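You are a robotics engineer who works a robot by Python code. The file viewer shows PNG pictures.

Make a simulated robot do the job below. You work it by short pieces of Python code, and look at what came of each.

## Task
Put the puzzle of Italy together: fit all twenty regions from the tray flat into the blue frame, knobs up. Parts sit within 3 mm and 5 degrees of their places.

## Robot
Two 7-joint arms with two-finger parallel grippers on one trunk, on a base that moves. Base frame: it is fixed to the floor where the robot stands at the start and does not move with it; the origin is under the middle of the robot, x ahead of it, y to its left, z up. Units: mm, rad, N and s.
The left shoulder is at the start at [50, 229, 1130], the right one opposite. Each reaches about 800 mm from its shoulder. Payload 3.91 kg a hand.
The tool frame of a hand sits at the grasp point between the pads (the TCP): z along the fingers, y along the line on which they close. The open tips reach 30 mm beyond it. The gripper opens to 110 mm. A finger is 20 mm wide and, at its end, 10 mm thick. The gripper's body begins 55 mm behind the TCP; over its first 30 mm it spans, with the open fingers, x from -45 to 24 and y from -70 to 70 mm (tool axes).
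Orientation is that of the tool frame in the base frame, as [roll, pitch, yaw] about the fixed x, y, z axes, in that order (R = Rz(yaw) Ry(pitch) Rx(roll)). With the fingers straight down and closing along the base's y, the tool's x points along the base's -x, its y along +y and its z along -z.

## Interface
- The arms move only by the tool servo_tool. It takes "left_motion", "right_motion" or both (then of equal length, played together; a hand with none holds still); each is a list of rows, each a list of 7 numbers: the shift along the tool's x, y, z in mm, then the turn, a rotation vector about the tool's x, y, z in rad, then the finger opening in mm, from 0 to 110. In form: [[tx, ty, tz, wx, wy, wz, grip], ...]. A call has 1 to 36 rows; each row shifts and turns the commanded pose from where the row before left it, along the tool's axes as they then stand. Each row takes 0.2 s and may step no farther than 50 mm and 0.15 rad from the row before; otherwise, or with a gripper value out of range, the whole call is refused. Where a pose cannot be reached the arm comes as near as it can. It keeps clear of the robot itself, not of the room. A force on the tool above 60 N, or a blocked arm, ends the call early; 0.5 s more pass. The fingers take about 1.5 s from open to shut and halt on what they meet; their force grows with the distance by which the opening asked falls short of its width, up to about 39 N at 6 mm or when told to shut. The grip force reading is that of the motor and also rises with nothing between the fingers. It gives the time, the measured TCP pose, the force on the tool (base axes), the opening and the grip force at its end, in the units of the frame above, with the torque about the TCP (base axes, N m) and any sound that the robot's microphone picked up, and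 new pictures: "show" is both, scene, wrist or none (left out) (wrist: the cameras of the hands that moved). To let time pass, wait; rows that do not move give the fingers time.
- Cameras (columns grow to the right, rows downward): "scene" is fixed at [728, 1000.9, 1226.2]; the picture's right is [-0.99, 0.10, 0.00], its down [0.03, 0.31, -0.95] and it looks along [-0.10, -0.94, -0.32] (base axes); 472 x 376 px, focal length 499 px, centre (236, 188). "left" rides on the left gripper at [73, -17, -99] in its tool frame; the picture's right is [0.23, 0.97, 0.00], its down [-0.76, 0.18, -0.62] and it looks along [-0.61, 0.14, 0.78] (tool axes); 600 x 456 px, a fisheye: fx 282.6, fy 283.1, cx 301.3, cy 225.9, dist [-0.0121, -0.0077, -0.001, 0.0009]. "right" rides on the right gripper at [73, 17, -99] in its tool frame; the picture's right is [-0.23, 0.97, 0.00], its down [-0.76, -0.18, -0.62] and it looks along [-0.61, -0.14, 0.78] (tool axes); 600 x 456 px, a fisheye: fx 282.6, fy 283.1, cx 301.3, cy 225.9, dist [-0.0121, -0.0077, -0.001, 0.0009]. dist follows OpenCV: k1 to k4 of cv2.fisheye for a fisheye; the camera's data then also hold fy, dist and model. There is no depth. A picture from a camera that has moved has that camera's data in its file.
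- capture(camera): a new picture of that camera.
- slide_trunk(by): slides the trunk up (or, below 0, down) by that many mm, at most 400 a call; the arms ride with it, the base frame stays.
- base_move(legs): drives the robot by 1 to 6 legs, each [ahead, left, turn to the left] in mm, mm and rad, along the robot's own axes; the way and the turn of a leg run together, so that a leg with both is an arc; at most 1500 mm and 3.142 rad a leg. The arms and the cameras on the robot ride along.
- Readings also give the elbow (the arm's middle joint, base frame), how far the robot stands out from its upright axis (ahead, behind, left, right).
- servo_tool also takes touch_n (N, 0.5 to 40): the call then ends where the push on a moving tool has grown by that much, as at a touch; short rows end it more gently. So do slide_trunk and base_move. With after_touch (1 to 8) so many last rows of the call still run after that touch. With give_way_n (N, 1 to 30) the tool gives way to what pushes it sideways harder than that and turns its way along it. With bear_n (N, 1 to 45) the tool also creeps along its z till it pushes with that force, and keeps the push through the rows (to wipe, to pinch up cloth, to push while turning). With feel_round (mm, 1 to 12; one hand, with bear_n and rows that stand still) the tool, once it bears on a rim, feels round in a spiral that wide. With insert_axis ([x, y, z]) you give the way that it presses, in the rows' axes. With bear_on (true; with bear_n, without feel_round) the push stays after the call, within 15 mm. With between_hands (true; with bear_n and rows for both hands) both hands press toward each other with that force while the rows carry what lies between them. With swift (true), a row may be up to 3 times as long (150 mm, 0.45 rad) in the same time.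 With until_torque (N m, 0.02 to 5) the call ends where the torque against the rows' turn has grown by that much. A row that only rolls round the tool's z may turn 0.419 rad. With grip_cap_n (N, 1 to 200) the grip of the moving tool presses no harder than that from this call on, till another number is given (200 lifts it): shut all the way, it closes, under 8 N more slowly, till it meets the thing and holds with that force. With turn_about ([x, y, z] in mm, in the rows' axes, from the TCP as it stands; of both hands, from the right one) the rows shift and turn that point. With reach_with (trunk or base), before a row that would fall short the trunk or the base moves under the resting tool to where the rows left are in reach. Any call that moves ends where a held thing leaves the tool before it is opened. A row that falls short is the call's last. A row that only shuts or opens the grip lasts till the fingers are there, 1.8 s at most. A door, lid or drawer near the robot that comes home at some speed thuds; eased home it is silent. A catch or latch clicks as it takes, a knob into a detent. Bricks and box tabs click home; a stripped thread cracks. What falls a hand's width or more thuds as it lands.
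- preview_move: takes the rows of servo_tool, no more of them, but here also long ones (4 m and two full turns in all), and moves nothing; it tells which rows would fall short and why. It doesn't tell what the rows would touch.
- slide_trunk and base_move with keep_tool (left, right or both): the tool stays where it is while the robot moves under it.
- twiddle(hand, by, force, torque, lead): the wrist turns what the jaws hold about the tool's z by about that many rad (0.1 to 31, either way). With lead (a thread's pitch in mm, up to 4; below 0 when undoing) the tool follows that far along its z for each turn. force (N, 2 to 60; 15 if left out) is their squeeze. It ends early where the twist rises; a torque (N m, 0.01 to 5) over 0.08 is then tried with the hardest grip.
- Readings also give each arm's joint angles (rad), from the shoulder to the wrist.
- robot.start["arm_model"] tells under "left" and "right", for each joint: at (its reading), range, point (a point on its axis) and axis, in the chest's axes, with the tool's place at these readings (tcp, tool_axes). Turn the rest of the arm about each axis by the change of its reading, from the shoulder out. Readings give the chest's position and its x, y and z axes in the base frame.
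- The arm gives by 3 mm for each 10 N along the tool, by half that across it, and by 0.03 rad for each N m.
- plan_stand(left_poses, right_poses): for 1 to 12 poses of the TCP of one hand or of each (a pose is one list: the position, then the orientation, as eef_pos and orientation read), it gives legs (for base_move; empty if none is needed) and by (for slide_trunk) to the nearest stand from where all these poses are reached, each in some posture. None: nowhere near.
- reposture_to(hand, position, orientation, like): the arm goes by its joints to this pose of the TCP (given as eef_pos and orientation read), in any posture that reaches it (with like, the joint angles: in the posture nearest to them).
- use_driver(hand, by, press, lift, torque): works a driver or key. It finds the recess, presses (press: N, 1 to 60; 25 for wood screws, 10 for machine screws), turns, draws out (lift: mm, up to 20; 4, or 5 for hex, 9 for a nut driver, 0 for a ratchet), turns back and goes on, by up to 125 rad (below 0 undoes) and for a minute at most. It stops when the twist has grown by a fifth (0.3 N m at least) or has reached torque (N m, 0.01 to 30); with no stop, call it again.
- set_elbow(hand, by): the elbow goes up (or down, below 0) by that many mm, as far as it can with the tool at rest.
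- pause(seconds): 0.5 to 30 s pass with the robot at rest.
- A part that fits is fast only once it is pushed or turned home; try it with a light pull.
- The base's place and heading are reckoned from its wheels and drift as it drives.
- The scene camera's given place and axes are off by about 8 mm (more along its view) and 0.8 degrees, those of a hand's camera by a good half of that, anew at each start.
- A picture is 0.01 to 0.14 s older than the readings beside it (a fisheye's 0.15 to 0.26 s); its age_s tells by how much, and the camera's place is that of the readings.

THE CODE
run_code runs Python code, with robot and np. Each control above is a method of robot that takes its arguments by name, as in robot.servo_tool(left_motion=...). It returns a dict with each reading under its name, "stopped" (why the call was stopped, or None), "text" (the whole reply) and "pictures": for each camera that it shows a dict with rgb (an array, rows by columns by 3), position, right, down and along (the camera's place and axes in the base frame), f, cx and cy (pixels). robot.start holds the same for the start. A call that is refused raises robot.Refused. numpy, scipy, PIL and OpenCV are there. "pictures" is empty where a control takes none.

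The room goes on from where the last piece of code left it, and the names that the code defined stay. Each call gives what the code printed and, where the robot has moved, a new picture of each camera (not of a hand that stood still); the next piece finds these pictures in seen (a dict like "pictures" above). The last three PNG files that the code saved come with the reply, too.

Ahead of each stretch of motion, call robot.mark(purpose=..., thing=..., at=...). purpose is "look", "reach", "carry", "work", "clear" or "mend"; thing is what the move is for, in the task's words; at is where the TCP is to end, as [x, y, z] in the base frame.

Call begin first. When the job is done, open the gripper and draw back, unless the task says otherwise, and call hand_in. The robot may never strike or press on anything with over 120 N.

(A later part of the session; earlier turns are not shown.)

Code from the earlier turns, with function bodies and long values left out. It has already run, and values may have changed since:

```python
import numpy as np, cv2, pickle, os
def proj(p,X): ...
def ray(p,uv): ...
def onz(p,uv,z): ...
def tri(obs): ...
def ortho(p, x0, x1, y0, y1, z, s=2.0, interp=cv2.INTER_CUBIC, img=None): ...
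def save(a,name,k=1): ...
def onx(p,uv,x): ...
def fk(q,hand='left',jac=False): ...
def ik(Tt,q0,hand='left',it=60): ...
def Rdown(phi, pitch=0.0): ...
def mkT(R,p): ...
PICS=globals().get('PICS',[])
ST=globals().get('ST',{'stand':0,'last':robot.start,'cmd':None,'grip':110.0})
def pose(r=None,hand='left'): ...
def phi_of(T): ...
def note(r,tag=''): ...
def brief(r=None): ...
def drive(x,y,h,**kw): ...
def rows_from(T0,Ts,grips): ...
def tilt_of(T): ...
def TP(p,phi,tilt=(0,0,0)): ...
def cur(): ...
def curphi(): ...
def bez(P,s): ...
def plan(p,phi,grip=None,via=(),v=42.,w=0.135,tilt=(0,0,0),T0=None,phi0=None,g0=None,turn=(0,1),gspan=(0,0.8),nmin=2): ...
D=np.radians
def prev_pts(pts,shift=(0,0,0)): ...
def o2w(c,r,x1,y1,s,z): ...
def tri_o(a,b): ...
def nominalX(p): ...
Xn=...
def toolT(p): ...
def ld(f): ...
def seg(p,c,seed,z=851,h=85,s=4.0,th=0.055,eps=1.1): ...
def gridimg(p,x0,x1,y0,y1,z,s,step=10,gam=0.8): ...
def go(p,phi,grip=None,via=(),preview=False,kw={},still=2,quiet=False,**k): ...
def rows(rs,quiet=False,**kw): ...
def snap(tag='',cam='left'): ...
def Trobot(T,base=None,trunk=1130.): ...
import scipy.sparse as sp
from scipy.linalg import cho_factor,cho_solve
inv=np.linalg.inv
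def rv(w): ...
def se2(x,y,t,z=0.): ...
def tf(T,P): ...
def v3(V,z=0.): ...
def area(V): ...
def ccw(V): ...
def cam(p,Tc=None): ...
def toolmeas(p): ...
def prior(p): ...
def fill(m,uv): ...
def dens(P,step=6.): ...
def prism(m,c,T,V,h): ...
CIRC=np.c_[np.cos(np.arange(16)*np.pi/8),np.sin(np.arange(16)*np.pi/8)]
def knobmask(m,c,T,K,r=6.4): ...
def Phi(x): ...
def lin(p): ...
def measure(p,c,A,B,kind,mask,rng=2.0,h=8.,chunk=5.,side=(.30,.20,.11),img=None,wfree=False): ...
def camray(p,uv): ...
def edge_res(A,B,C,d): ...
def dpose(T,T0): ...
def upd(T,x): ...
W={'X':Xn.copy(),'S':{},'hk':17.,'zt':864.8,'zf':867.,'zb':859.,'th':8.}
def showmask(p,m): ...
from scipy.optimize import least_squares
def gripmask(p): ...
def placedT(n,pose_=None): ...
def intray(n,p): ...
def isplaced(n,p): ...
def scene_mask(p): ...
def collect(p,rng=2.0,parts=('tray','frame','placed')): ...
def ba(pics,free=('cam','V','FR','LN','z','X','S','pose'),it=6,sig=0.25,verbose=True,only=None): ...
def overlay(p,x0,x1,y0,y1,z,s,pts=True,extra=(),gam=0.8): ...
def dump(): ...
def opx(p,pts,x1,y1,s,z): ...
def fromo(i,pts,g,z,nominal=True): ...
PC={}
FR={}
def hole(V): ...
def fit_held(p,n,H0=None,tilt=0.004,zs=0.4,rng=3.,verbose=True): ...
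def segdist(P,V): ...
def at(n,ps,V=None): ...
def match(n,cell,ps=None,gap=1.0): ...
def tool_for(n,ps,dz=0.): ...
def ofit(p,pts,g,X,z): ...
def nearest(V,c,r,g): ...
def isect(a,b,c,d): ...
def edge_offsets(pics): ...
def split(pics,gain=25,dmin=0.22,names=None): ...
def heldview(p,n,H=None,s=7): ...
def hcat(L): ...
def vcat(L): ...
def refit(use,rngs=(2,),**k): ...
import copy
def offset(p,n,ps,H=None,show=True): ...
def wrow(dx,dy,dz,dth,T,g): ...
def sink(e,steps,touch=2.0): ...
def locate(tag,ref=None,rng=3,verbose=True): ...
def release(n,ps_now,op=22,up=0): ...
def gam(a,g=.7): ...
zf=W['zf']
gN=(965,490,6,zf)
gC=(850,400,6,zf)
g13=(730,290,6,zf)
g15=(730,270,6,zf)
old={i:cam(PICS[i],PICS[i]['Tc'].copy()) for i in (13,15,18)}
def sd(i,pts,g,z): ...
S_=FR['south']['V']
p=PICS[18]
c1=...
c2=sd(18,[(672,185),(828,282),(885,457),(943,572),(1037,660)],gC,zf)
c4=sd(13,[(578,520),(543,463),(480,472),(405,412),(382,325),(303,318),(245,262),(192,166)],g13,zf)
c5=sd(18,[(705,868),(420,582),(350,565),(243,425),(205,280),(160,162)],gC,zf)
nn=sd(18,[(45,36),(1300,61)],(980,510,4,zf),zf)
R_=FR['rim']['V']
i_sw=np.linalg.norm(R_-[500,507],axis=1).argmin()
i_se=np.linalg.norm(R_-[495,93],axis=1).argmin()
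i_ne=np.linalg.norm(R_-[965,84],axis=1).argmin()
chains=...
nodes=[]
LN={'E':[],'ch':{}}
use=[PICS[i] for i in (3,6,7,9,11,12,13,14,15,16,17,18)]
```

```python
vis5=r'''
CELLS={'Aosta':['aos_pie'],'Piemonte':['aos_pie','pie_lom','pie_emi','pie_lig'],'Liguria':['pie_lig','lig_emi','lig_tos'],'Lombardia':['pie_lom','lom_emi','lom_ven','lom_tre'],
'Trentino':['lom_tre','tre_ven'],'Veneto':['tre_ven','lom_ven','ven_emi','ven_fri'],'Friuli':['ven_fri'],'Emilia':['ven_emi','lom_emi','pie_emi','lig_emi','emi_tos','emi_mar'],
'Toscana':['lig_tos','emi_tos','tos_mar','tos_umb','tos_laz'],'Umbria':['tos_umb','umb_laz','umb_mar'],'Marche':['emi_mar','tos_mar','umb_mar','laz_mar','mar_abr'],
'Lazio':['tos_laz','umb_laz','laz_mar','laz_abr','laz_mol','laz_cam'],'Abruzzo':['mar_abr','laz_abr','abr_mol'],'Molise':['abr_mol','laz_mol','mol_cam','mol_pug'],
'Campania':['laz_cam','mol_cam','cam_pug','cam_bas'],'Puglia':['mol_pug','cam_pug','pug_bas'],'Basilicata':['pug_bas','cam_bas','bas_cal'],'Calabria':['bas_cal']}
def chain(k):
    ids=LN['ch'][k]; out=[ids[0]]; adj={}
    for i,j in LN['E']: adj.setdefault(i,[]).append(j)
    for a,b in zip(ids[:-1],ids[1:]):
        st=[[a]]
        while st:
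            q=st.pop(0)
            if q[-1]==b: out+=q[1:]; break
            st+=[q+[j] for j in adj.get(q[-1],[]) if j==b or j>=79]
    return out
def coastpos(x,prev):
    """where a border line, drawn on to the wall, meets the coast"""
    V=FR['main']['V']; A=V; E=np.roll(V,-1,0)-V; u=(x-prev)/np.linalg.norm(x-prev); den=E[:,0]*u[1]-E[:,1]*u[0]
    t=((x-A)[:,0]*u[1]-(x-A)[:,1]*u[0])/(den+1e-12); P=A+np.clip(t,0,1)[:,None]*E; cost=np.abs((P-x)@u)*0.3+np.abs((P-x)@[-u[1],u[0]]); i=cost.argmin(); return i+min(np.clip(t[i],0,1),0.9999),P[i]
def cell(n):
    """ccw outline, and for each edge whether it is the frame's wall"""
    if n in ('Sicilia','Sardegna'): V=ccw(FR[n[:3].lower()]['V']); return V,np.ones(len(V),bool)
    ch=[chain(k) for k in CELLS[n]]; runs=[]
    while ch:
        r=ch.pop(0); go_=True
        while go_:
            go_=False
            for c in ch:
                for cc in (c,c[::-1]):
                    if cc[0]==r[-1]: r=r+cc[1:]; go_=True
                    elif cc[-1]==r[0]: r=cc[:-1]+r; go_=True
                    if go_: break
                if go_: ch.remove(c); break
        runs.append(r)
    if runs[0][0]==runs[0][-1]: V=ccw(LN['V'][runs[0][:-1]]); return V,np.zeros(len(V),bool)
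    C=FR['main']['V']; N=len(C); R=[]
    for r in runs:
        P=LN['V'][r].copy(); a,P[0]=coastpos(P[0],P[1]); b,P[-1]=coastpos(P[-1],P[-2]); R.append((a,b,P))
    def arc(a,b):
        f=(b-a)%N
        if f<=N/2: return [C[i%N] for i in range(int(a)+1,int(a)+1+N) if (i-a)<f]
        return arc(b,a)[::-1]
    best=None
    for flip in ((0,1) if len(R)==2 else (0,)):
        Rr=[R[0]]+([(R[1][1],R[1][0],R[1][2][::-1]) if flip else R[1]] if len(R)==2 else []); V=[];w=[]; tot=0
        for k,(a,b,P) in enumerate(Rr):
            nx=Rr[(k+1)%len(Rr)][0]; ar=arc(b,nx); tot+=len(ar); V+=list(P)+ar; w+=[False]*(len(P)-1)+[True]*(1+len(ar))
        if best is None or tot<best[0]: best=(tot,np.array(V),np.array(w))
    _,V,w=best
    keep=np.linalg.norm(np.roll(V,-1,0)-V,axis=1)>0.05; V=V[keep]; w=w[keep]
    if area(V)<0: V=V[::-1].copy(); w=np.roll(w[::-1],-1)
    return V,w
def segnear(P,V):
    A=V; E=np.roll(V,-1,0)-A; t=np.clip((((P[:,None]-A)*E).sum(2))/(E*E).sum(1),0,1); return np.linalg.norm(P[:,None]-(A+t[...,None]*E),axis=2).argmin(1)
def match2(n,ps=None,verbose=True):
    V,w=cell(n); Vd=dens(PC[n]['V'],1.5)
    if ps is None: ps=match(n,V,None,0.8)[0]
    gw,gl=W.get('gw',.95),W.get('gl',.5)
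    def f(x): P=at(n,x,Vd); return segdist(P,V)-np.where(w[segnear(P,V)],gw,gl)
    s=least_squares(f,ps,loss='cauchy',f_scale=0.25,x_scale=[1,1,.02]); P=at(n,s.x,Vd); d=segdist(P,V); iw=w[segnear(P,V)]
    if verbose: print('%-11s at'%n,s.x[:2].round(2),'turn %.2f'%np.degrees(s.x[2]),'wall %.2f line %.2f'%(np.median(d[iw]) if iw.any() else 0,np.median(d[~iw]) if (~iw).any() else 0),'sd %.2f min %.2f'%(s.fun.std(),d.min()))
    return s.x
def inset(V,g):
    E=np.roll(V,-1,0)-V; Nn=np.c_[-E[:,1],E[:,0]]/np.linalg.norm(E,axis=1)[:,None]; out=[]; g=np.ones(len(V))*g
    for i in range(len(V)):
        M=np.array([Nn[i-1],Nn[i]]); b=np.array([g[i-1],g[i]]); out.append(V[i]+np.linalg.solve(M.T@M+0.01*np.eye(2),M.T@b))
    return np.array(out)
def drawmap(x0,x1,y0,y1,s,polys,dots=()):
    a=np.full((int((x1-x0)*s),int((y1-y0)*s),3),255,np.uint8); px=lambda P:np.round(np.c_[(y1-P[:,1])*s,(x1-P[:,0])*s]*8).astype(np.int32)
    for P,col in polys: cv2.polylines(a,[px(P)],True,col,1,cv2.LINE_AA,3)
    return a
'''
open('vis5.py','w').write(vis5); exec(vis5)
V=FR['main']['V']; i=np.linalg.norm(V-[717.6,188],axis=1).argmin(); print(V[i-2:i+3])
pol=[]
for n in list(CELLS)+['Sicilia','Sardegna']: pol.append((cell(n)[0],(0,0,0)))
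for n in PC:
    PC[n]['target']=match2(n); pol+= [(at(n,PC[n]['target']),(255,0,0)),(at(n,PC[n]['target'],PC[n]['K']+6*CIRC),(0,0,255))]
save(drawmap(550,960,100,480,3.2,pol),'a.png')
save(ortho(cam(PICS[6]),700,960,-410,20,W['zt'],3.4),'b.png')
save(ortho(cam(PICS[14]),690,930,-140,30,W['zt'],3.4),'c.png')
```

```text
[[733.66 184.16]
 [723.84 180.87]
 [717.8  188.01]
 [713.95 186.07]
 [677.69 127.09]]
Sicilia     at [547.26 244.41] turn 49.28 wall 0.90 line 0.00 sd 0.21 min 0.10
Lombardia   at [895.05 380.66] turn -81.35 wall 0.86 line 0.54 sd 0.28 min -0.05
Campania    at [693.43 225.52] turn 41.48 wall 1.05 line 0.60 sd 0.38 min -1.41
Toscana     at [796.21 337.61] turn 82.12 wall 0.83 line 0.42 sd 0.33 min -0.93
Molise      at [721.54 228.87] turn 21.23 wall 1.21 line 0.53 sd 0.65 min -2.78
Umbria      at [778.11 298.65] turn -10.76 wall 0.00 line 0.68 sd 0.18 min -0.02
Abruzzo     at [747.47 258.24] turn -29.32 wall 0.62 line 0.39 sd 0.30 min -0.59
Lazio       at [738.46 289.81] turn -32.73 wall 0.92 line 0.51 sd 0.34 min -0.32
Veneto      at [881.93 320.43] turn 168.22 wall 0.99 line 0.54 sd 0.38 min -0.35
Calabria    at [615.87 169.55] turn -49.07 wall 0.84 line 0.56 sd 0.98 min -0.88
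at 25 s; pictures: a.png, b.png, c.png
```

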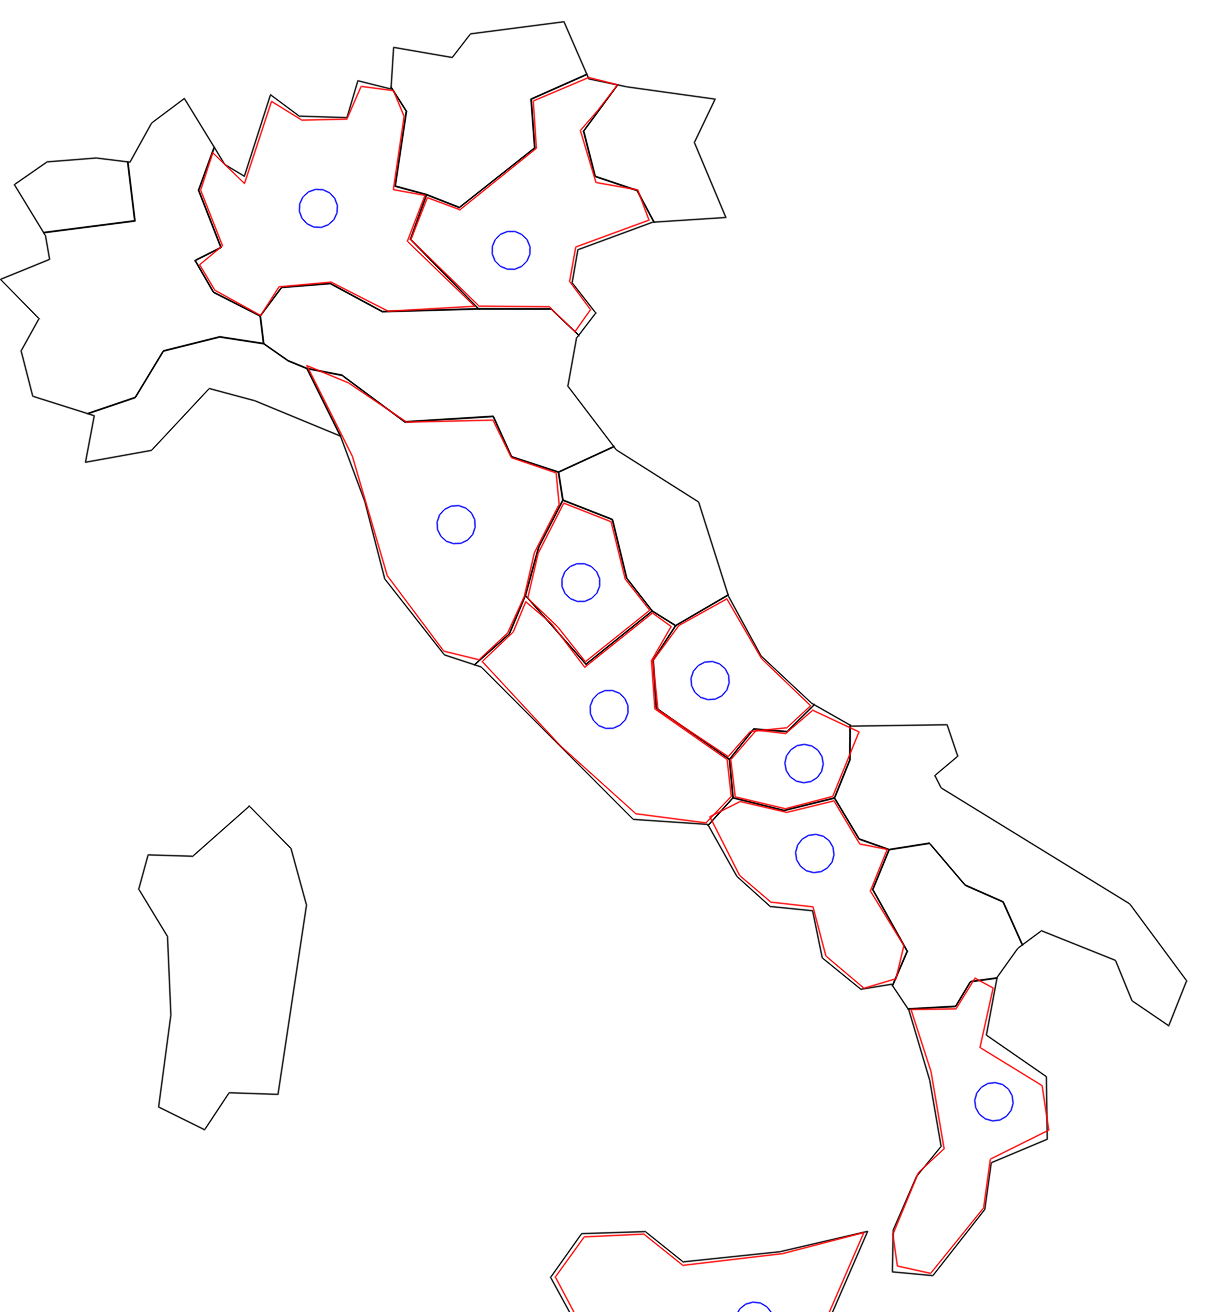

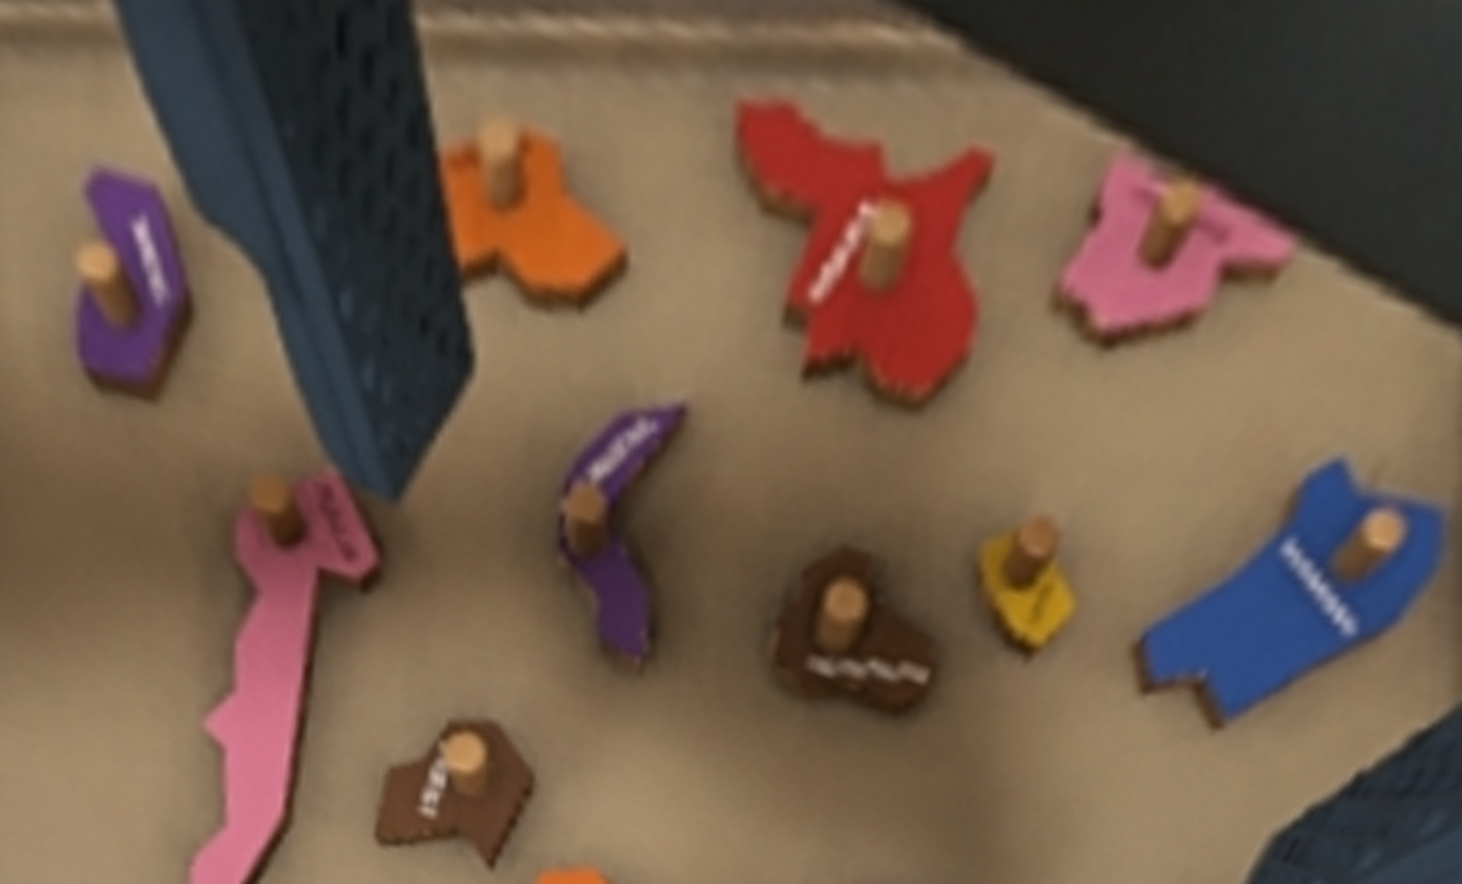

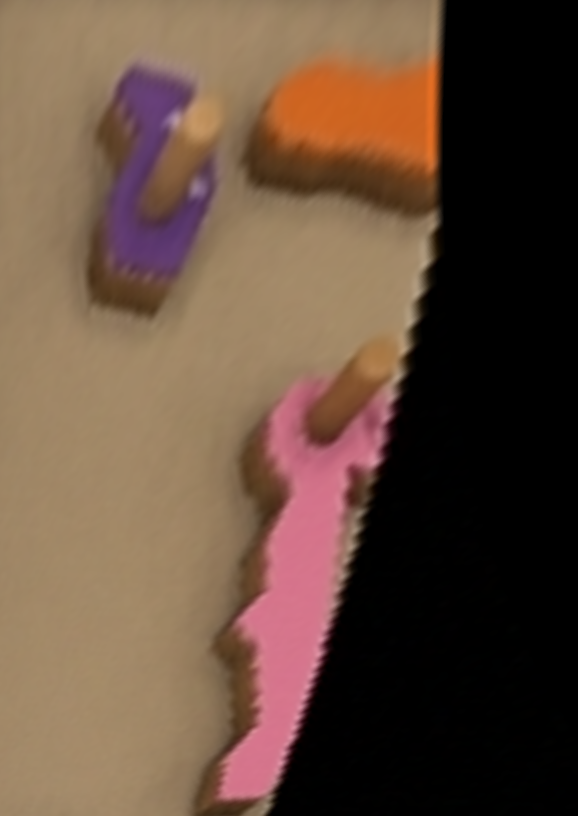

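```python
dump(); OLD=copy.deepcopy(dict(PC=PC,FR=FR,LN=LN,W=W))
# ---- nominal graph
V=FR['main']['V']; i=np.linalg.norm(V-[717.8,188],axis=1).argmin(); V[i]=[716.3,189.7]; FR['main']['V']=np.delete(V,i+1,0)
GV=[];GC={}
def vid(x,tol=0.02):
    if GV:
        d=np.linalg.norm(np.array(GV)-x,axis=1)
        if d.min()<tol: return int(d.argmin())
    GV.append(np.array(x,float)); return len(GV)-1
keep=copy.deepcopy(FR)
for k in ('main','sic','sar'): FR[k]['V']=inset(ccw(FR[k]['V']),0.5)[::-1].copy()
_cp=coastpos
def coastpos(x,prev):
    t,P=_cp(x,prev); V=FR['main']['V']; d=np.linalg.norm(V-P,axis=1); j=d.argmin()
    return (j+1e-6,V[j]) if d[j]<2.6 else (t,P)
for n in list(CELLS)+['Sicilia','Sardegna']:
    ids=[vid(x) for x in cell(n)[0]]; GC[n]=[a for a,b in zip(ids,ids[1:]+ids[:1]) if a!=b]
FR=keep
G={'V':np.array(GV),'C':GC}; print(len(GV),{n:len(c) for n,c in GC.items()})
tied=r'''
def topo():
    E={}
    for n,c in G['C'].items():
        for a,b in zip(c,c[1:]+c[:1]): E[(a,b)]=n
    nxt={a:b for (a,b) in E if (b,a) not in E}; loops=[]; seen_=set()
    for a in nxt:
        if a in seen_: continue
        L=[a]; seen_.add(a)
        while nxt[L[-1]]!=a: L.append(nxt[L[-1]]); seen_.add(L[-1])
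        loops.append(L)
    G['E']=E; G['loops']=sorted(loops,key=len,reverse=True); G['lines']=[(a,b) for (a,b) in E if (b,a) in E and a<b]
def outline(n): return inset(G['V'][G['C'][n]],W['dp'])
def wall(L): return inset(G['V'][L],-W['dw'])
def poseT(n,ps,z): K=PC[n]['K0']; return se2(ps[0],ps[1],ps[2],z)@se2(-K[0],-K[1],0)
def trayT(n): return poseT(n,PC[n]['tray'],W['zt'])
def placedT(n,ps=None): return poseT(n,PC[n]['pose'] if ps is None else ps,W['zb']+W['th'])
def home(n): return np.r_[PC[n]['K0'],0.]
def at(n,ps,V=None): return tf(placedT(n,ps),v3(outline(n) if V is None else V))[:,:2]
def isheld(n,p): return p['id']>PC[n].get('until',1e9) and p['id']<PC[n].get('since',1e9)
def scene_mask(p):
    c=cam(p); m=gripmask(p)
    for n,d in PC.items():
        if intray(n,p): knobmask(m,c,trayT(n),d['K'],7.)
        elif isplaced(n,p): knobmask(m,c,placedT(n),d['K'])
        elif 'H' in d:
            m2=np.zeros_like(m); prism(m2,cam(p,np.eye(4)),d['H'],outline(n),W['th']); m|=cv2.dilate(m2,np.ones((3,3)))
    return m
def onedges(p,c,T,V,ids,kd,n,m,rng,img,out,**k):
    P=tf(T,v3(V)); N=len(V)
    for i in range(N):
        for r in measure(p,c,P[i],P[(i+1)%N],'top',m,rng,img=img,**k): out.append((kd,n,ids[i],ids[(i+1)%N],*r))
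def collect(p,rng=2.0,parts=('tray','frame','placed')):
    """kind: 0 piece in the tray, 1 wall, 2 line, 3 placed piece, 4 rim"""
    c=cam(p); m=scene_mask(p); img=lin(p); out=[]; C=c['position']; far=p.get('far',520.)
    if 'tray' in parts:
        for n,d in PC.items():
            if intray(n,p) and np.linalg.norm(np.r_[d['tray'][:2],W['zt']]-C)<far: onedges(p,c,trayT(n),outline(n),G['C'][n],0,n,m,rng,img,out,h=W['th'])
    pl=[n for n in PC if isplaced(n,p)]; tops={}; mp=np.zeros_like(m); mt=np.zeros_like(m)
    for n in pl:
        prism(mp,c,placedT(n),outline(n),W['th']); t=np.zeros_like(m); prism(t,c,placedT(n),outline(n),0.01); tops[n]=t; mt|=t
    Tf=se2(0,0,0,W['zf']); land=np.zeros_like(m)
    for L in G['loops']: fill(land,proj(c,v3(dens(wall(L)),W['zf'])))
    if 'frame' in parts:
        dep=W['zf']-W['zb']; Vr=G['V'][G['rim']]
        onedges(p,c,Tf,Vr,G['rim'],4,'R',m,rng,img,out,h=dep,side=(.16,.25,.30),chunk=8.)
        near=cv2.dilate(mt,np.ones((9,9)))
        for L in G['loops']:
            onedges(p,c,Tf,wall(L)[::-1],L[::-1],1,'F',m|mp,rng,img,out,h=dep,side=(.16,.25,.30))
            if pl:
                o2=[]; onedges(p,c,Tf,wall(L)[::-1],L[::-1],1,'F',m|~cv2.dilate(near,np.ones((13,13))),rng,img,o2,h=dep,side=(.12,.13,.13),wfree=True)
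                out+=[o[:6]+(o[6]*0.5,)+o[7:] for o in o2 if near[int(o[5]+.5),int(o[4]+.5)]]
        f2=np.zeros_like(m); fill(f2,proj(c,v3(dens(wall(G['loops'][0])),W['zb']))); ml=m|mp|~(land&f2); V=v3(G['V'],W['zb'])
        for i,j in G['lines']:
            for r in measure(p,c,V[i],V[j],'line',ml,rng,0.,img=img,chunk=6.): out.append((2,'L',i,j,r[0],r[1],min(1,r[2]*1.5),*r[3:]))
    if 'placed' in parts:
        for n in pl:
            oth=~land
            for k in pl:
                if k!=n: oth=oth|tops[k]
            near=cv2.dilate(oth,np.ones((9,9)))
            onedges(p,c,placedT(n),outline(n),G['C'][n],3,n,m|oth,rng,img,out,h=W['th'])
            o2=[]; onedges(p,c,placedT(n),outline(n),G['C'][n],3,n,m,rng,img,o2,h=W['th'],side=(.14,.10,.07),wfree=True)
            out+=[o[:6]+(o[6]*0.5,)+o[7:] for o in o2 if near[int(o[5]+.5),int(o[4]+.5)]]
    out=[o for o in out if o[8]>0.28]
    p['obs']=out; p['rays']=camray(p,[o[4:6] for o in out]) if out else np.zeros((0,3)); return out
def kindT(kd,k): return trayT(k) if kd==0 else placedT(k) if kd==3 else se2(0,0,0,W['zb'] if kd==2 else W['zf'])
def kindoff(kd): return W['dp'] if kd in (0,3) else W['dw'] if kd==1 else 0.
def ba(pics,free=('cam','G','z','X','S','pose','tray'),it=6,sig=0.22,verbose=True,only=None):
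    idx={}; n=0
    def alloc(k,m):
        nonlocal n; idx[k]=n; n+=m
    for p in pics:
        if 'cam' in free: alloc(('c',p['id']),6)
    used={(o[0],o[1]) for p in pics for o in p['obs']}
    for k in PC:
        if only is not None and k not in only: continue
        if 'tray' in free and (0,k) in used: alloc(('T',k),3)
        if 'pose' in free and (3,k) in used: alloc(('P',k),3)
    if 'G' in free: alloc(('G',),G['V'].size)
    if 'z' in free:
        for k in ('zt','zf','zb','th','dp','dw'): alloc((k,),1)
    if 'X' in free: alloc(('X',),6)
    if 'S' in free:
        for s in {p['stand'] for p in pics}:
            W['S'].setdefault(s,np.zeros(3))
            if s!=1: alloc(('S',s),3)
    GG={}; st={k:PC[k[1]]['tray' if k[0]=='T' else 'pose'].copy() for k in idx if k[0] in('T','P')}
    for p in pics:
        g={}
        for a,o in enumerate(p['obs']): g.setdefault((o[0],o[1]),[]).append((a,o[2],o[3],o[6]))
        GG[p['id']]={k:tuple(np.array(x) for x in zip(*v)) for k,v in g.items()}
    for itn in range(it):
        I=[];J=[];Vv=[];Rr=[]; nr=0
        def put(rows,cols,val):
            rows,cols,val=np.broadcast_arrays(rows,cols,val); I.append(rows.ravel()); J.append(cols.ravel()); Vv.append(val.ravel())
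        for p in pics:
            Tc=p['Tc']; dw=p['rays']@Tc[:3,:3].T; p['res']=np.zeros(len(dw))
            for (kd,k),(a,i,j,w) in GG[p['id']].items():
                T=kindT(kd,k); Vi,Vj=G['V'][i],G['V'][j]; e=Vj-Vi; nl=np.c_[-e[:,1],e[:,0]]/np.linalg.norm(e,axis=1)[:,None]; of=kindoff(kd)
                A=tf(T,v3(Vi+of*nl)); B=tf(T,v3(Vj+of*nl)); r,gA,gB,gw=edge_res(A,B,Tc[:3,3],dw[a]); p['res'][a]=r
                w=w*p.get('wt',1)/sig/np.sqrt(1+(r/(1.5*sig if itn>1 else 1.0))**2); rows=nr+np.arange(len(a))[:,None]; nr+=len(a); Rr.append(r*w); w=w[:,None]
                if ('c',p['id']) in idx: put(rows,idx[('c',p['id'])]+np.arange(6),np.c_[-gA-gB,gw]*w)
                if ('G',) in idx:
                    put(rows,idx[('G',)]+2*i[:,None]+np.arange(2),(gA@T[:3,:2])*w); put(rows,idx[('G',)]+2*j[:,None]+np.arange(2),(gB@T[:3,:2])*w)
                if ('zt',) in idx:
                    for zk in (('zt',),('zf',),('zb',),('zb','th'),('zf',))[kd]: put(rows,idx[(zk,)],(gA+gB)[:,2:3]*w)
                    if kd in (0,1,3): put(rows,idx[('dw' if kd==1 else 'dp',)],(((gA+gB)@T[:3,:2])*nl).sum(1)[:,None]*w)
                key=('T' if kd==0 else 'P',k)
                if kd in (0,3) and key in idx:
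                    o=PC[k]['tray' if kd==0 else 'pose'][:2]; pa=A[:,:2]-o; pb=B[:,:2]-o
                    put(rows,idx[key]+np.arange(3),np.c_[(gA+gB)[:,:2],gA[:,1]*pa[:,0]-gA[:,0]*pa[:,1]+gB[:,1]*pb[:,0]-gB[:,0]*pb[:,1]]*w)
            if ('c',p['id']) in idx:
                sg=np.array(p.get('sig',[.9]*3+[.0012]*3)); S=W['S'].get(p['stand'],np.zeros(3)); Tm=toolmeas(p)
                f=lambda Tc,X,S: dpose(Tc@inv(X),se2(*S)@Tm)/sg
                r0=f(Tc,W['X'],S); p['pres']=r0*sg; rows=nr+np.arange(6)[:,None]; nr+=6; Rr.append(r0); E=np.eye(6)*1e-5
                put(rows,idx[('c',p['id'])]+np.arange(6),np.array([(f(upd(Tc,e),W['X'],S)-r0)/1e-5 for e in E]).T)
                if ('X',) in idx: put(rows,idx[('X',)]+np.arange(6),np.array([(f(Tc,upd(W['X'],e),S)-r0)/1e-5 for e in E]).T)
                if ('S',p['stand']) in idx: put(rows,idx[('S',p['stand'])]+np.arange(3),np.array([(f(Tc,W['X'],S+e[:3])-r0)/1e-5 for e in E[:3]]).T)
        def pri(col,r,s):
            nonlocal nr; r=np.atleast_1d(r); put(nr+np.arange(len(r)),col+np.arange(len(r)),np.ones(len(r))/s); Rr.append(r/s); nr+=len(r)
        for k,c0 in idx.items():
            if k[0]=='G': pri(c0,(G['V']-G['V0']).ravel(),2.5)
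            elif k[0]=='X': pri(c0,dpose(W['X'],Xn),np.array([3.]*3+[.006]*3))
            elif k[0]=='S': pri(c0,W['S'][k[1]],np.array([30,30,.05]))
            elif k[0] in ('P','T'): pri(c0,PC[k[1]]['tray' if k[0]=='T' else 'pose']-st[k],np.array([2,2,.06]))
            elif k[0] in('zf','zb'): pri(c0,0.,3.)
            elif k[0]=='zt': pri(c0,W['zt']-W.get('zt0',864.3),0.7)
            elif k[0]=='th': pri(c0,W['th']-8.,.6)
            elif k[0] in('dp','dw'): pri(c0,W[k[0]]-.5,.1)
        Jm=sp.csr_matrix((np.concatenate(Vv),(np.concatenate(I),np.concatenate(J))),shape=(nr,n)); r=np.concatenate(Rr)
        Hh=(Jm.T@Jm).toarray(); dg=np.sqrt(np.diag(Hh)+1e-9); Hs=Hh/dg/dg[:,None]+1e-11*np.eye(n); x=-cho_solve(cho_factor(Hs),(Jm.T@r)/dg)/dg
        byid={p['id']:p for p in pics}
        for k,c0 in idx.items():
            if k[0]=='c': byid[k[1]]['Tc']=upd(byid[k[1]]['Tc'],x[c0:c0+6])
            elif k[0]=='G': G['V']=G['V']+x[c0:c0+G['V'].size].reshape(-1,2)
            elif k[0]=='P': PC[k[1]]['pose']=PC[k[1]]['pose']+x[c0:c0+3]
            elif k[0]=='T': PC[k[1]]['tray']=PC[k[1]]['tray']+x[c0:c0+3]
            elif k[0]=='X': W['X']=upd(W['X'],x[c0:c0+6])
            elif k[0]=='S': W['S'][k[1]]=W['S'][k[1]]+x[c0:c0+3]
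            else: W[k[0]]=float(W[k[0]]+x[c0])
    if verbose:
        for p in (pics if verbose is True else pics[-verbose:]):
            r=p['res']; print('%3d %-16s n=%4d mad %.2f out %2d%%'%(p['id'],p['tag'],len(r),1.48*np.median(np.abs(r)) if len(r) else 0,100*np.mean(np.abs(r)>.7) if len(r) else 0),'tool-read',p['pres'][:3].round(2) if 'pres' in p else '',np.degrees(p['pres'][3:]).round(2) if 'pres' in p else '')
        if 'X' in free or 'z' in free:
            d=dpose(W['X'],Xn); print('X',d[:3].round(2),np.degrees(d[3:]).round(2),{k:round(W[k],2) for k in ('zt','zf','zb','th','dp','dw')})
    return Hh,idx
def overlay(p,x0,x1,y0,y1,z,s,pts=True,extra=(),gam=0.8,lines=True):
    c=cam(p); a=np.clip(255*(ortho(c,x0,x1,y0,y1,z,s)/255.)**gam,0,255).astype(np.uint8).copy()
    def px(P): 
        C=c['position']; P=C+(P-C)*((z-C[2])/(P[:,2]-C[2]))[:,None]; return np.round(np.c_[(y1-P[:,1])*s,(x1-P[:,0])*s]*8).astype(np.int32)
    def pl(P,col,cl=True): cv2.polylines(a,[px(P)],cl,col,1,cv2.LINE_AA,3)
    if lines:
        for n,d in PC.items():
            T=trayT(n) if intray(n,p) else placedT(n) if isplaced(n,p) else None
            if T is not None: pl(tf(T,v3(outline(n))),(255,255,255)); pl(tf(T,v3(d['K']+6*CIRC,W['hk'])),(0,255,255))
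        for L in G['loops']: pl(v3(wall(L),W['zf']),(255,0,0))
        pl(v3(G['V'][G['rim']],W['zf']),(255,0,0))
        for i,j in G['lines']:
            if not(isplaced(G['E'][(i,j)],p) or isplaced(G['E'][(j,i)],p)): pl(v3(G['V'][[i,j]],W['zb']),(255,0,255),False)
    for P,col in extra: pl(P,col)
    if pts and p.get('obs'):
        for q,r in zip(px(onz(c,[o[4:6] for o in p['obs']],z)),p['res'] if len(p.get('res',[]))==len(p['obs']) else np.zeros(len(p['obs']))):
            cv2.circle(a,tuple(int(v) for v in q),14,(0,255,0) if abs(r)<.5 else (255,0,0),-1,cv2.LINE_AA,3)
    return a
def edge_offsets(pics):
    E={}
    for p in pics:
        c=cam(p); g={}
        for o in p['obs']: g.setdefault((o[0],o[1]),[]).append(o)
        for (kd,k),L in g.items():
            if kd==4: continue
            T=kindT(kd,k); P=tf(inv(T),onz(c,[o[4:6] for o in L],T[2,3]))[:,:2]
            for o,x in zip(L,P):
                i,j=o[2],o[3]; a,b=G['V'][i],G['V'][j]; Ln=np.linalg.norm(b-a); u=(b-a)/Ln; t=(x-a)@u; of=(x-a)@[-u[1],u[0]]-kindoff(kd)
                if i>j: i,j,t,of=j,i,Ln-t,-of
                E.setdefault((i,j),[]).append((t,of,o[6]*o[8]/0.2,Ln))
    return {k:np.array(v) for k,v in E.items()}
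def addvertex(i,j,x):
    k=len(G['V']); G['V']=np.vstack([G['V'],x]); G['V0']=np.vstack([G['V0'],x])
    for n,c in G['C'].items():
        for a in range(len(c)):
            if {c[a],c[(a+1)%len(c)]}=={i,j}: c.insert(a+1,k); break
    topo()
def split(pics,gain=25,dmin=0.3,do=True):
    cnt=0
    for (i,j),e in edge_offsets(pics).items():
        t,o,w,L=e.T; L=L[0]
        if len(t)<8 or L<7: continue
        def fit(Bm):
            ww=w.copy()
            for _ in range(4):
                co=np.linalg.lstsq(Bm*ww[:,None],o*ww,rcond=None)[0]; r=(Bm@co-o)*w; ww=w/np.sqrt(1+(r/2)**2)
            return (4*np.log1p((r/2)**2)).sum(),co
        c0,_=fit(np.c_[np.ones(len(t)),t]); best=None
        for s in np.arange(2.5,L-2.4,1.):
            if (t<s).sum()<3 or (t>s).sum()<3: continue
            c1,co=fit(np.c_[np.ones(len(t)),t,np.where(t<s,t/s,(L-t)/(L-s))])
            if best is None or c1<best[0]: best=(c1,s,co)
        if best and c0-best[0]>gain and dmin<abs(best[2][2])<4:
            _,s,co=best; a,b=G['V'][i],G['V'][j]; u=(b-a)/L; x=a+u*s+np.array([-u[1],u[0]])*(co[0]+co[1]*s+co[2]); cnt+=1
            print('split',G['E'].get((i,j)),G['E'].get((j,i)),x.round(1),'dev %.2f gain %.0f n %d'%(co[2],c0-best[0],len(t)))
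            if do: addvertex(i,j,x)
    return cnt
def fit_held(p,n,H0=None,tilt=0.004,zs=0.4,rng=3.,verbose=True):
    d=PC[n]; Hp=(H0 if H0 is not None else d['H']).copy(); m=gripmask(p); img=lin(p); K=v3(d['K'])[0]; V=v3(outline(n)); N=len(V)
    def Hx(x): return Hp@mkT(np.eye(3),K+x[:3])@mkT(rv(x[3:]),[0,0,0])@mkT(np.eye(3),-K)
    x=np.zeros(6)
    for rg in (rng,2.,1.5):
        H=Hx(x); c=cam(p,inv(H)); mm=m.copy(); knobmask(mm,c,np.eye(4),d['K']); ob=[]
        for i in range(N):
            for r in measure(p,c,V[i],V[(i+1)%N],'top',mm,rg,W['th'],img=img,chunk=4.,side=(.40,.27,.15)): ob.append((i,(i+1)%N,*r))
        ob=np.array(ob); dr=camray(p,ob[:,2:4]); ii=ob[:,0].astype(int); jj=ob[:,1].astype(int)
        def f(x):
            P=tf(Hx(x),V); r=edge_res(P[ii],P[jj],np.zeros(3),dr)[0]*ob[:,4]/0.3
            return np.r_[np.sign(r)*np.sqrt(2*2.25*np.log1p(r*r/4.5)),x/np.array([3,3,zs,tilt,tilt,.1])]
        s=least_squares(f,x); x=s.x
    P=tf(Hx(x),V); r=edge_res(P[ii],P[jj],np.zeros(3),dr)[0]; sd=np.sqrt(np.diag(inv(s.jac.T@s.jac)))
    if verbose: print('held n=%d mad %.2f'%(len(r),1.48*np.median(np.abs(r))),'d',x[:3].round(2),np.degrees(x[3:]).round(2),'sd',sd[:3].round(2),np.degrees(sd[3:]).round(2))
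    p['hobs']=(ob,r); return Hx(x)
def heldview(p,n,H=None,s=7):
    V=outline(n); H=PC[n]['H'] if H is None else H; c=cam(p,inv(H)); x0,y0=V.min(0)-8; x1,y1=V.max(0)+8
    a=np.clip(255*(ortho(c,x0,x1,y0,y1,0,s)/255.)**.75,0,255).astype(np.uint8).copy(); px=lambda P:np.round(np.c_[(y1-P[:,1])*s,(x1-P[:,0])*s]*8).astype(np.int32)
    cv2.polylines(a,[px(V)],True,(255,255,255),1,cv2.LINE_AA,3)
    if 'hobs' in p:
        ob,r=p['hobs']
        for q,e in zip(px(onz(c,ob[:,2:4],0)),r): cv2.circle(a,tuple(int(v) for v in q),16,(0,255,0) if abs(e)<.4 else (255,0,0),-1,cv2.LINE_AA,3)
    return a
def knobscore(p,T,K,hk=None,r=6.,m=None):
    c=cam(p); hk=hk or W['hk']; C=np.c_[np.cos(np.arange(40)*np.pi/20),np.sin(np.arange(40)*np.pi/20)]
    uv=proj(c,tf(T,np.r_[v3(K+r*C),v3(K+r*C,hk-1.),v3(K+(r-1)*C,hk)])); h=cv2.convexHull(uv.astype(np.float32))[:,0].astype(float); h=ccw(h)
    P=dens(h,0.8); e=np.roll(P,-1,0)-np.roll(P,1,0); nn=np.c_[e[:,1],-e[:,0]]/(np.linalg.norm(e,axis=1)[:,None]+1e-9); w=np.linalg.norm(e,axis=1)
    g=lambda Q:cv2.remap(p['_f'],Q[None,:,0].astype(np.float32),Q[None,:,1].astype(np.float32),cv2.INTER_LINEAR)[0]
    d=np.linalg.norm(g(P+nn*.8)-g(P-nn*.8),axis=1); Pi=np.clip(np.round(P).astype(int),0,[599,455]); ok=m[Pi[:,1],Pi[:,0]]==0
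    return (np.sqrt(d)*w*ok).sum()/w.sum()
def fit_knob(n,pics,span=3.,verbose=True):
    from scipy.optimize import minimize
    L=[]
    for p in pics:
        T=trayT(n) if intray(n,p) else placedT(n) if isplaced(n,p) else None
        if T is None: continue
        m=gripmask(p); u=proj(cam(p),tf(T,v3(PC[n]['K'],8)))[0]
        if not(8<u[0]<590 and 8<u[1]<440) or m[int(u[1]),int(u[0])]: continue
        p['_f']=(p['rgb'].astype(np.float32)/255); L.append((p,T,m,(200/np.linalg.norm(tf(T,v3(PC[n]['K']))[0]-p['Tc'][:3,3]))**2))
    if not L: return
    L=sorted(L,key=lambda a:-a[3])[:3]; f=lambda K:-sum(w*knobscore(p,T,K,m=m) for p,T,m,w in L); K0=PC[n]['K']
    g=[K0+[a,b] for a in np.arange(-span,span+.1,1.) for b in np.arange(-span,span+.1,1.)]; K=min(g,key=f)
    K=minimize(f,K,method='Nelder-Mead',options=dict(initial_simplex=[K,K+[.5,0],K+[0,.5]],xatol=.03,fatol=1e-4)).x; PC[n]['K']=K
    if verbose: print(n,'knob moved',(K-K0).round(2),'pics',[a[0]['id'] for a in L])
    for p,_,_,_ in L: p.pop('_f',None)
def refit(use,rngs=(2,),verbose=True,recollect=None,**k):
    for a,rng in enumerate(rngs):
        for q in (use if recollect is None else recollect): collect(q,rng,parts=q.get('parts',('tray','frame','placed')))
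        out=ba(use,verbose=verbose if a==len(rngs)-1 else False,**k)
    return out
def dump():
    pickle.dump(dict(W=W,PC=PC,G=G,ST={k:v for k,v in ST.items() if k!='last'},Tc={p['id']:p.get('Tc') for p in PICS}),open('st/state.pkl','wb'))
'''
open('tied.py','w').write(tied)
# rim
G['rim']=list(range(len(G['V']),len(G['V'])+4)); G['V']=np.vstack([G['V'],FR['rim']['V']]); G['V0']=G['V'].copy()
newPC={}
for n,d in PC.items():
    t=d['target']; Km=at(n,t,d['K'][None])[0]; K0=t[:2].copy()
    newPC[n]=dict(K=Km,K0=K0,tray=np.r_[d['K0'],-t[2]])
s_=PC['Sicilia']; newPC['Sicilia'].update(until=7,since=s_['since'],pose=np.r_[s_['pose'][:2],s_['pose'][2]-s_['target'][2]],H=s_['H']@inv(se2(*s_['target'][:2],s_['target'][2])@se2(*-s_['K0'],0)))
PC=newPC; W['dp']=.5; W['dw']=.5; exec(tied); topo(); print([len(L) for L in G['loops']],len(G['lines']))
# the other ten: knob base and a colour sample in picture 6's top view
gb=(960,20,3.4)
seeds={'Marche':((122,312),(120,350)),'Emilia':((503,192),(560,250)),'Piemonte':((878,272),(915,340)),'Trentino':((1158,250),(1120,295)),'Puglia':((287,527),(272,680)),'Liguria':((586,537),(622,615)),'Basilicata':((838,632),(895,640)),'Aosta':((1024,570),(1030,625)),'Sardegna':((1352,562),(1230,650)),'Friuli':((470,778),(490,815))}
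for n,(k,cs) in seeds.items():
    K=o2w(*k,*gb,0)[:2]; Cs=o2w(*cs,*gb,0)[:2]; q=PICS[3] if n=='Emilia' else PICS[6]; h=125; s=1.5
    o=ortho(cam(q),K[0]-h,K[0]+h,K[1]-h,K[1]+h,W['zt'],s).astype(float)+1; ch=o/o.sum(2,keepdims=True); r0,c0=int((K[0]+h-Cs[0])*s),int((K[1]+h-Cs[1])*s)
    ref=np.median(ch[r0-2:r0+3,c0-2:c0+3].reshape(-1,3),0); fl=np.array([.40,.34,.26]); a=np.clip(((ch-fl)@(ref-fl))/((ref-fl)@(ref-fl)),0,1)*(np.linalg.norm(ch-ref,axis=2)<np.linalg.norm(ref-fl)*.7)
    a=(a-.4).astype(np.float32); V=outline(n); cen=dens(V,1).mean(0); best=(-1e9,)
    for t in np.arange(0,360,2.):
        P=(V-cen)@rv([0,0,D(t)])[:2,:2].T; R_=int(np.abs(P).max()*s)+2; tm=np.zeros((2*R_+1,2*R_+1),np.uint8); fill(tm,np.c_[R_-P[:,1]*s,R_-P[:,0]*s])
        sc=cv2.matchTemplate(a,(tm/255).astype(np.float32),cv2.TM_CCORR); rr,cc=np.mgrid[:sc.shape[0],:sc.shape[1]]; X=K[0]+h-(rr+R_)/s; Y=K[1]+h-(cc+R_)/s; sc[np.hypot(X-K[0],Y-K[1])>(50 if n in('Puglia','Emilia','Sardegna') else 22)]=-1e9
        j=np.unravel_index(sc.argmax(),sc.shape)
        if sc[j]>best[0]: best=(sc[j],t,np.array([X[j],Y[j]]))
    _,t,c=best; Km=cen+rv([0,0,-D(t)])[:2,:2]@(K-c); PC[n]=dict(K=Km,K0=Km.copy(),tray=np.r_[K,D(t)]); print(n,K.round(),t,Km.round())
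save(overlay(PICS[6],700,960,-410,20,W['zt'],3.4,pts=False),'a.png')
```

```text
166 {'Aosta': 6, 'Piemonte': 21, 'Liguria': 12, 'Lombardia': 21, 'Trentino': 12, 'Veneto': 17, 'Friuli': 9, 'Emilia': 17, 'Toscana': 15, 'Umbria': 7, 'Marche': 9, 'Lazio': 12, 'Abruzzo': 9, 'Molise': 9, 'Campania': 14, 'Puglia': 18, 'Basilicata': 12, 'Calabria': 15, 'Sicilia': 12, 'Sardegna': 12}
[83, 12, 12] 76
Marche [868. -16.] 318.0 [785. 272.]
Emilia [ 904. -128.] 16.0 [851. 318.]
Piemonte [ 880. -238.] 60.0 [867. 444.]
Trentino [ 886. -321.] 334.0 [925. 333.]
Puglia [805. -64.] 294.0 [713. 205.]
Liguria [ 802. -152.] 72.0 [843. 423.]
Basilicata [ 774. -226.] 202.0 [666. 183.]
Aosta [ 792. -281.] 102.0 [897. 449.]
Sardegna [ 795. -378.] 308.0 [676. 407.]
Friuli [ 731. -118.] 256.0 [915. 280.]
at 25 s; pictures: a.png
```

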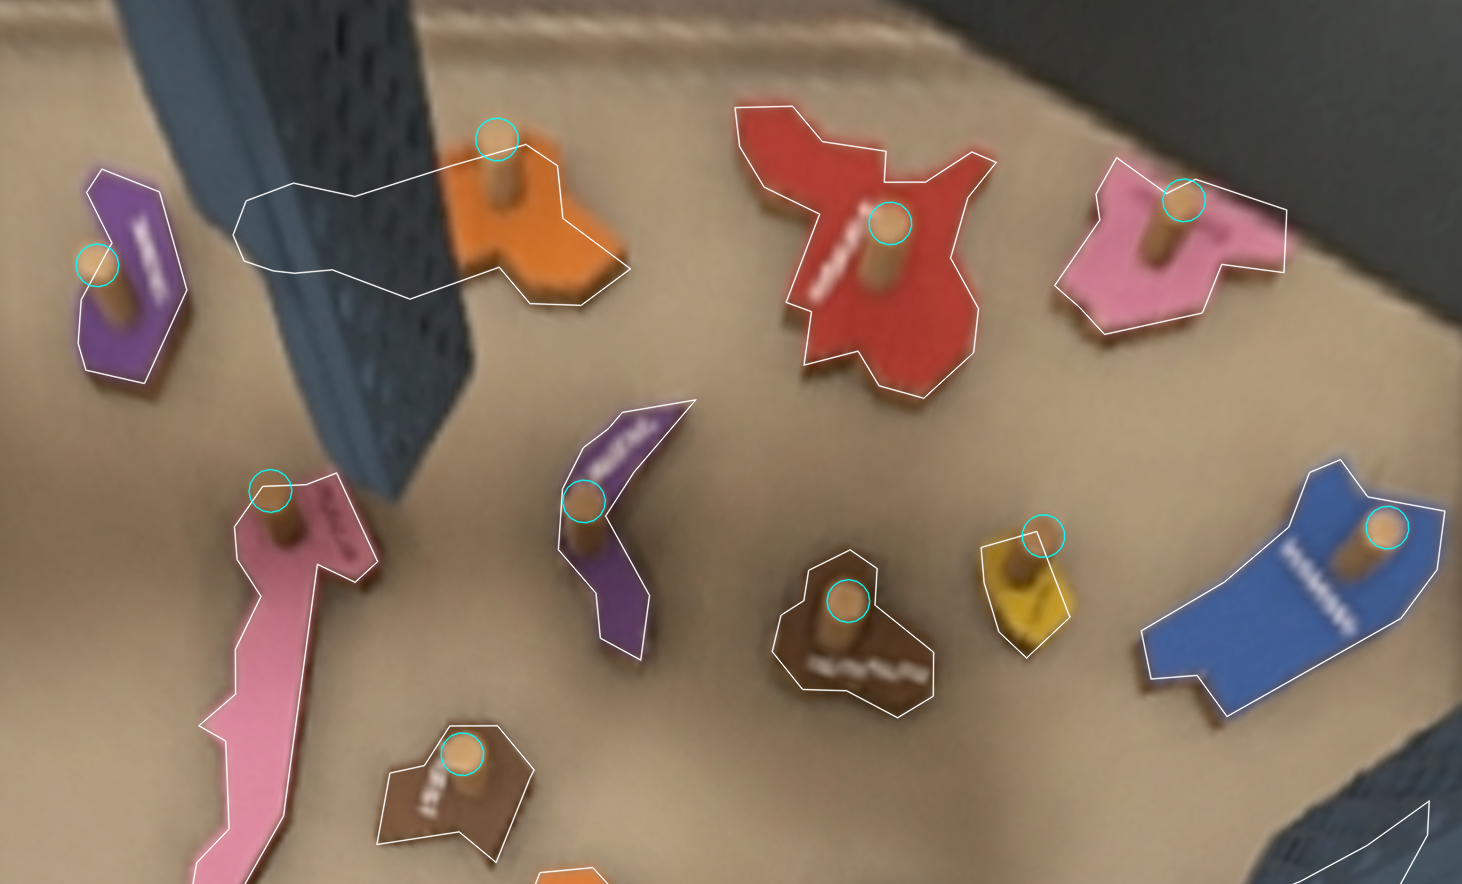

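```python
PC['Emilia']['tray'][0]+=3.5; PC['Emilia']['K']=tf(inv(trayT('Emilia')),np.array([[903.5,-128,W['zt']]]))[0,:2]
PICS[3]['far']=650
for q in use: q.pop('parts',None)
for i in (3,6,7,9,11,12): PICS[i]['parts']=('tray',)
for q in use: collect(q,3,parts=q.get('parts',('tray','frame','placed')))
ba(use,free=('tray',),verbose=False)
refit(use,(2.5,2),verbose=False); split(use); 
for i in (6,7,9,11,12): PICS[i].pop('parts')
refit(use,(2,2))
for n in PC: fit_knob(n,use)
save(overlay(PICS[12],500,900,-410,40,W['zt'],3.2),'a.png'); save(overlay(PICS[6],700,960,-410,20,W['zt'],3.4),'b.png'); dump()
```

```text
split Umbria Lazio [763.7 306.3] dev 1.03 gain 80 n 47
split Lazio None [726.4 305.4] dev -1.51 gain 65 n 41
split Sardegna None [647.9 390. ] dev 1.46 gain 33 n 33
  3 after drive      n= 134 mad 0.18 out  2% tool-read [ 2.44 -1.47 -0.34] [ 0.01 -0.17  0.08]
  6 tray A           n= 341 mad 0.13 out  2% tool-read [-0.72  1.1  -0.86] [-0.22 -0.06 -0.19]
  7 sic hover        n= 378 mad 0.08 out  0% tool-read [ 0.39 -0.44  3.79] [ 0.48 -0.07 -0.35]
  9 sic touch        n= 302 mad 0.06 out  0% tool-read [-0.02  0.44 -0.19] [ 0.06  0.   -0.  ]
 11 sic grip         n= 313 mad 0.07 out  1% tool-read [-0.04  0.41  0.54] [-0.01 -0.02 -0.  ]
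 12 sic lifted       n= 348 mad 0.13 out  1% tool-read [ 0.48  0.83 -0.45] [-0.   -0.01 -0.02]
 13 frame A          n= 274 mad 0.14 out  0% tool-read [-0.12 -0.04 -0.82] [-0.08  0.07  0.06]
 14 sic way          n= 267 mad 0.09 out  0% tool-read [ 0.92 -0.21 -0.35] [ 0.01 -0.03 -0.06]
 15 sic hover        n= 204 mad 0.08 out  0% tool-read [ 0.06 -0.16 -0.09] [-0.    0.05  0.  ]
 16 sic low          n= 176 mad 0.08 out  1% tool-read [-0.36 -0.17 -0.05] [ 0.05 -0.01  0.04]
 17 sic in           n= 162 mad 0.08 out  1% tool-read [ 1.11 -0.7   0.72] [ 0.01 -0.02 -0.04]
 18 mainland         n= 296 mad 0.09 out  0% tool-read [-0.41 -1.71  0.44] [-0.02 -0.07  0.03]
X [ 3.2  -1.08 -2.88] [ 0.05 -0.35  0.17] {'zt': 864.15, 'zf': 865.89, 'zb': 858.18, 'th': 8.0, 'dp': 0.48, 'dw': 0.38}
Sicilia knob moved [-0.64  0.22] pics [7, 6]
Lombardia knob moved [ 1.12 -0.01] pics [9, 11, 7]
Campania knob moved [-1.56  2.28] pics [9, 11, 7]
Toscana knob moved [ 1.1  -0.37] pics [9, 11, 7]
Molise knob moved [-0.39 -0.58] pics [9, 11, 7]
Umbria knob moved [-0.59  0.32] pics [9, 11, 7]
Abruzzo knob moved [ 0.67 -0.31] pics [9, 11, 7]
Lazio knob moved [-1.78  1.93] pics [7, 12, 3]
Veneto knob moved [-1.5  -0.45] pics [9, 11, 7]
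Calabria knob moved [-0.56  1.62] pics [7, 12, 6]
Marche knob moved [ 0.39 -0.14] pics [13, 14, 12]
Emilia knob moved [-2.06 -0.21] pics [6, 13, 3]
Piemonte knob moved [2.63 0.92] pics [6]
Puglia knob moved [-0.62 -0.99] pics [12, 13, 6]
Liguria knob moved [-2.67 -1.13] pics [6, 13]
Basilicata knob moved [-3.13 -3.29] pics [12, 6]
Aosta knob moved [3.4  2.17] pics [12, 6, 3]
Sardegna knob moved [-1.11 -0.15] pics [12, 6]
Friuli knob moved [ 0.52 -0.46] pics [12, 6, 13]
at 25 s; pictures: a.png, b.png
```

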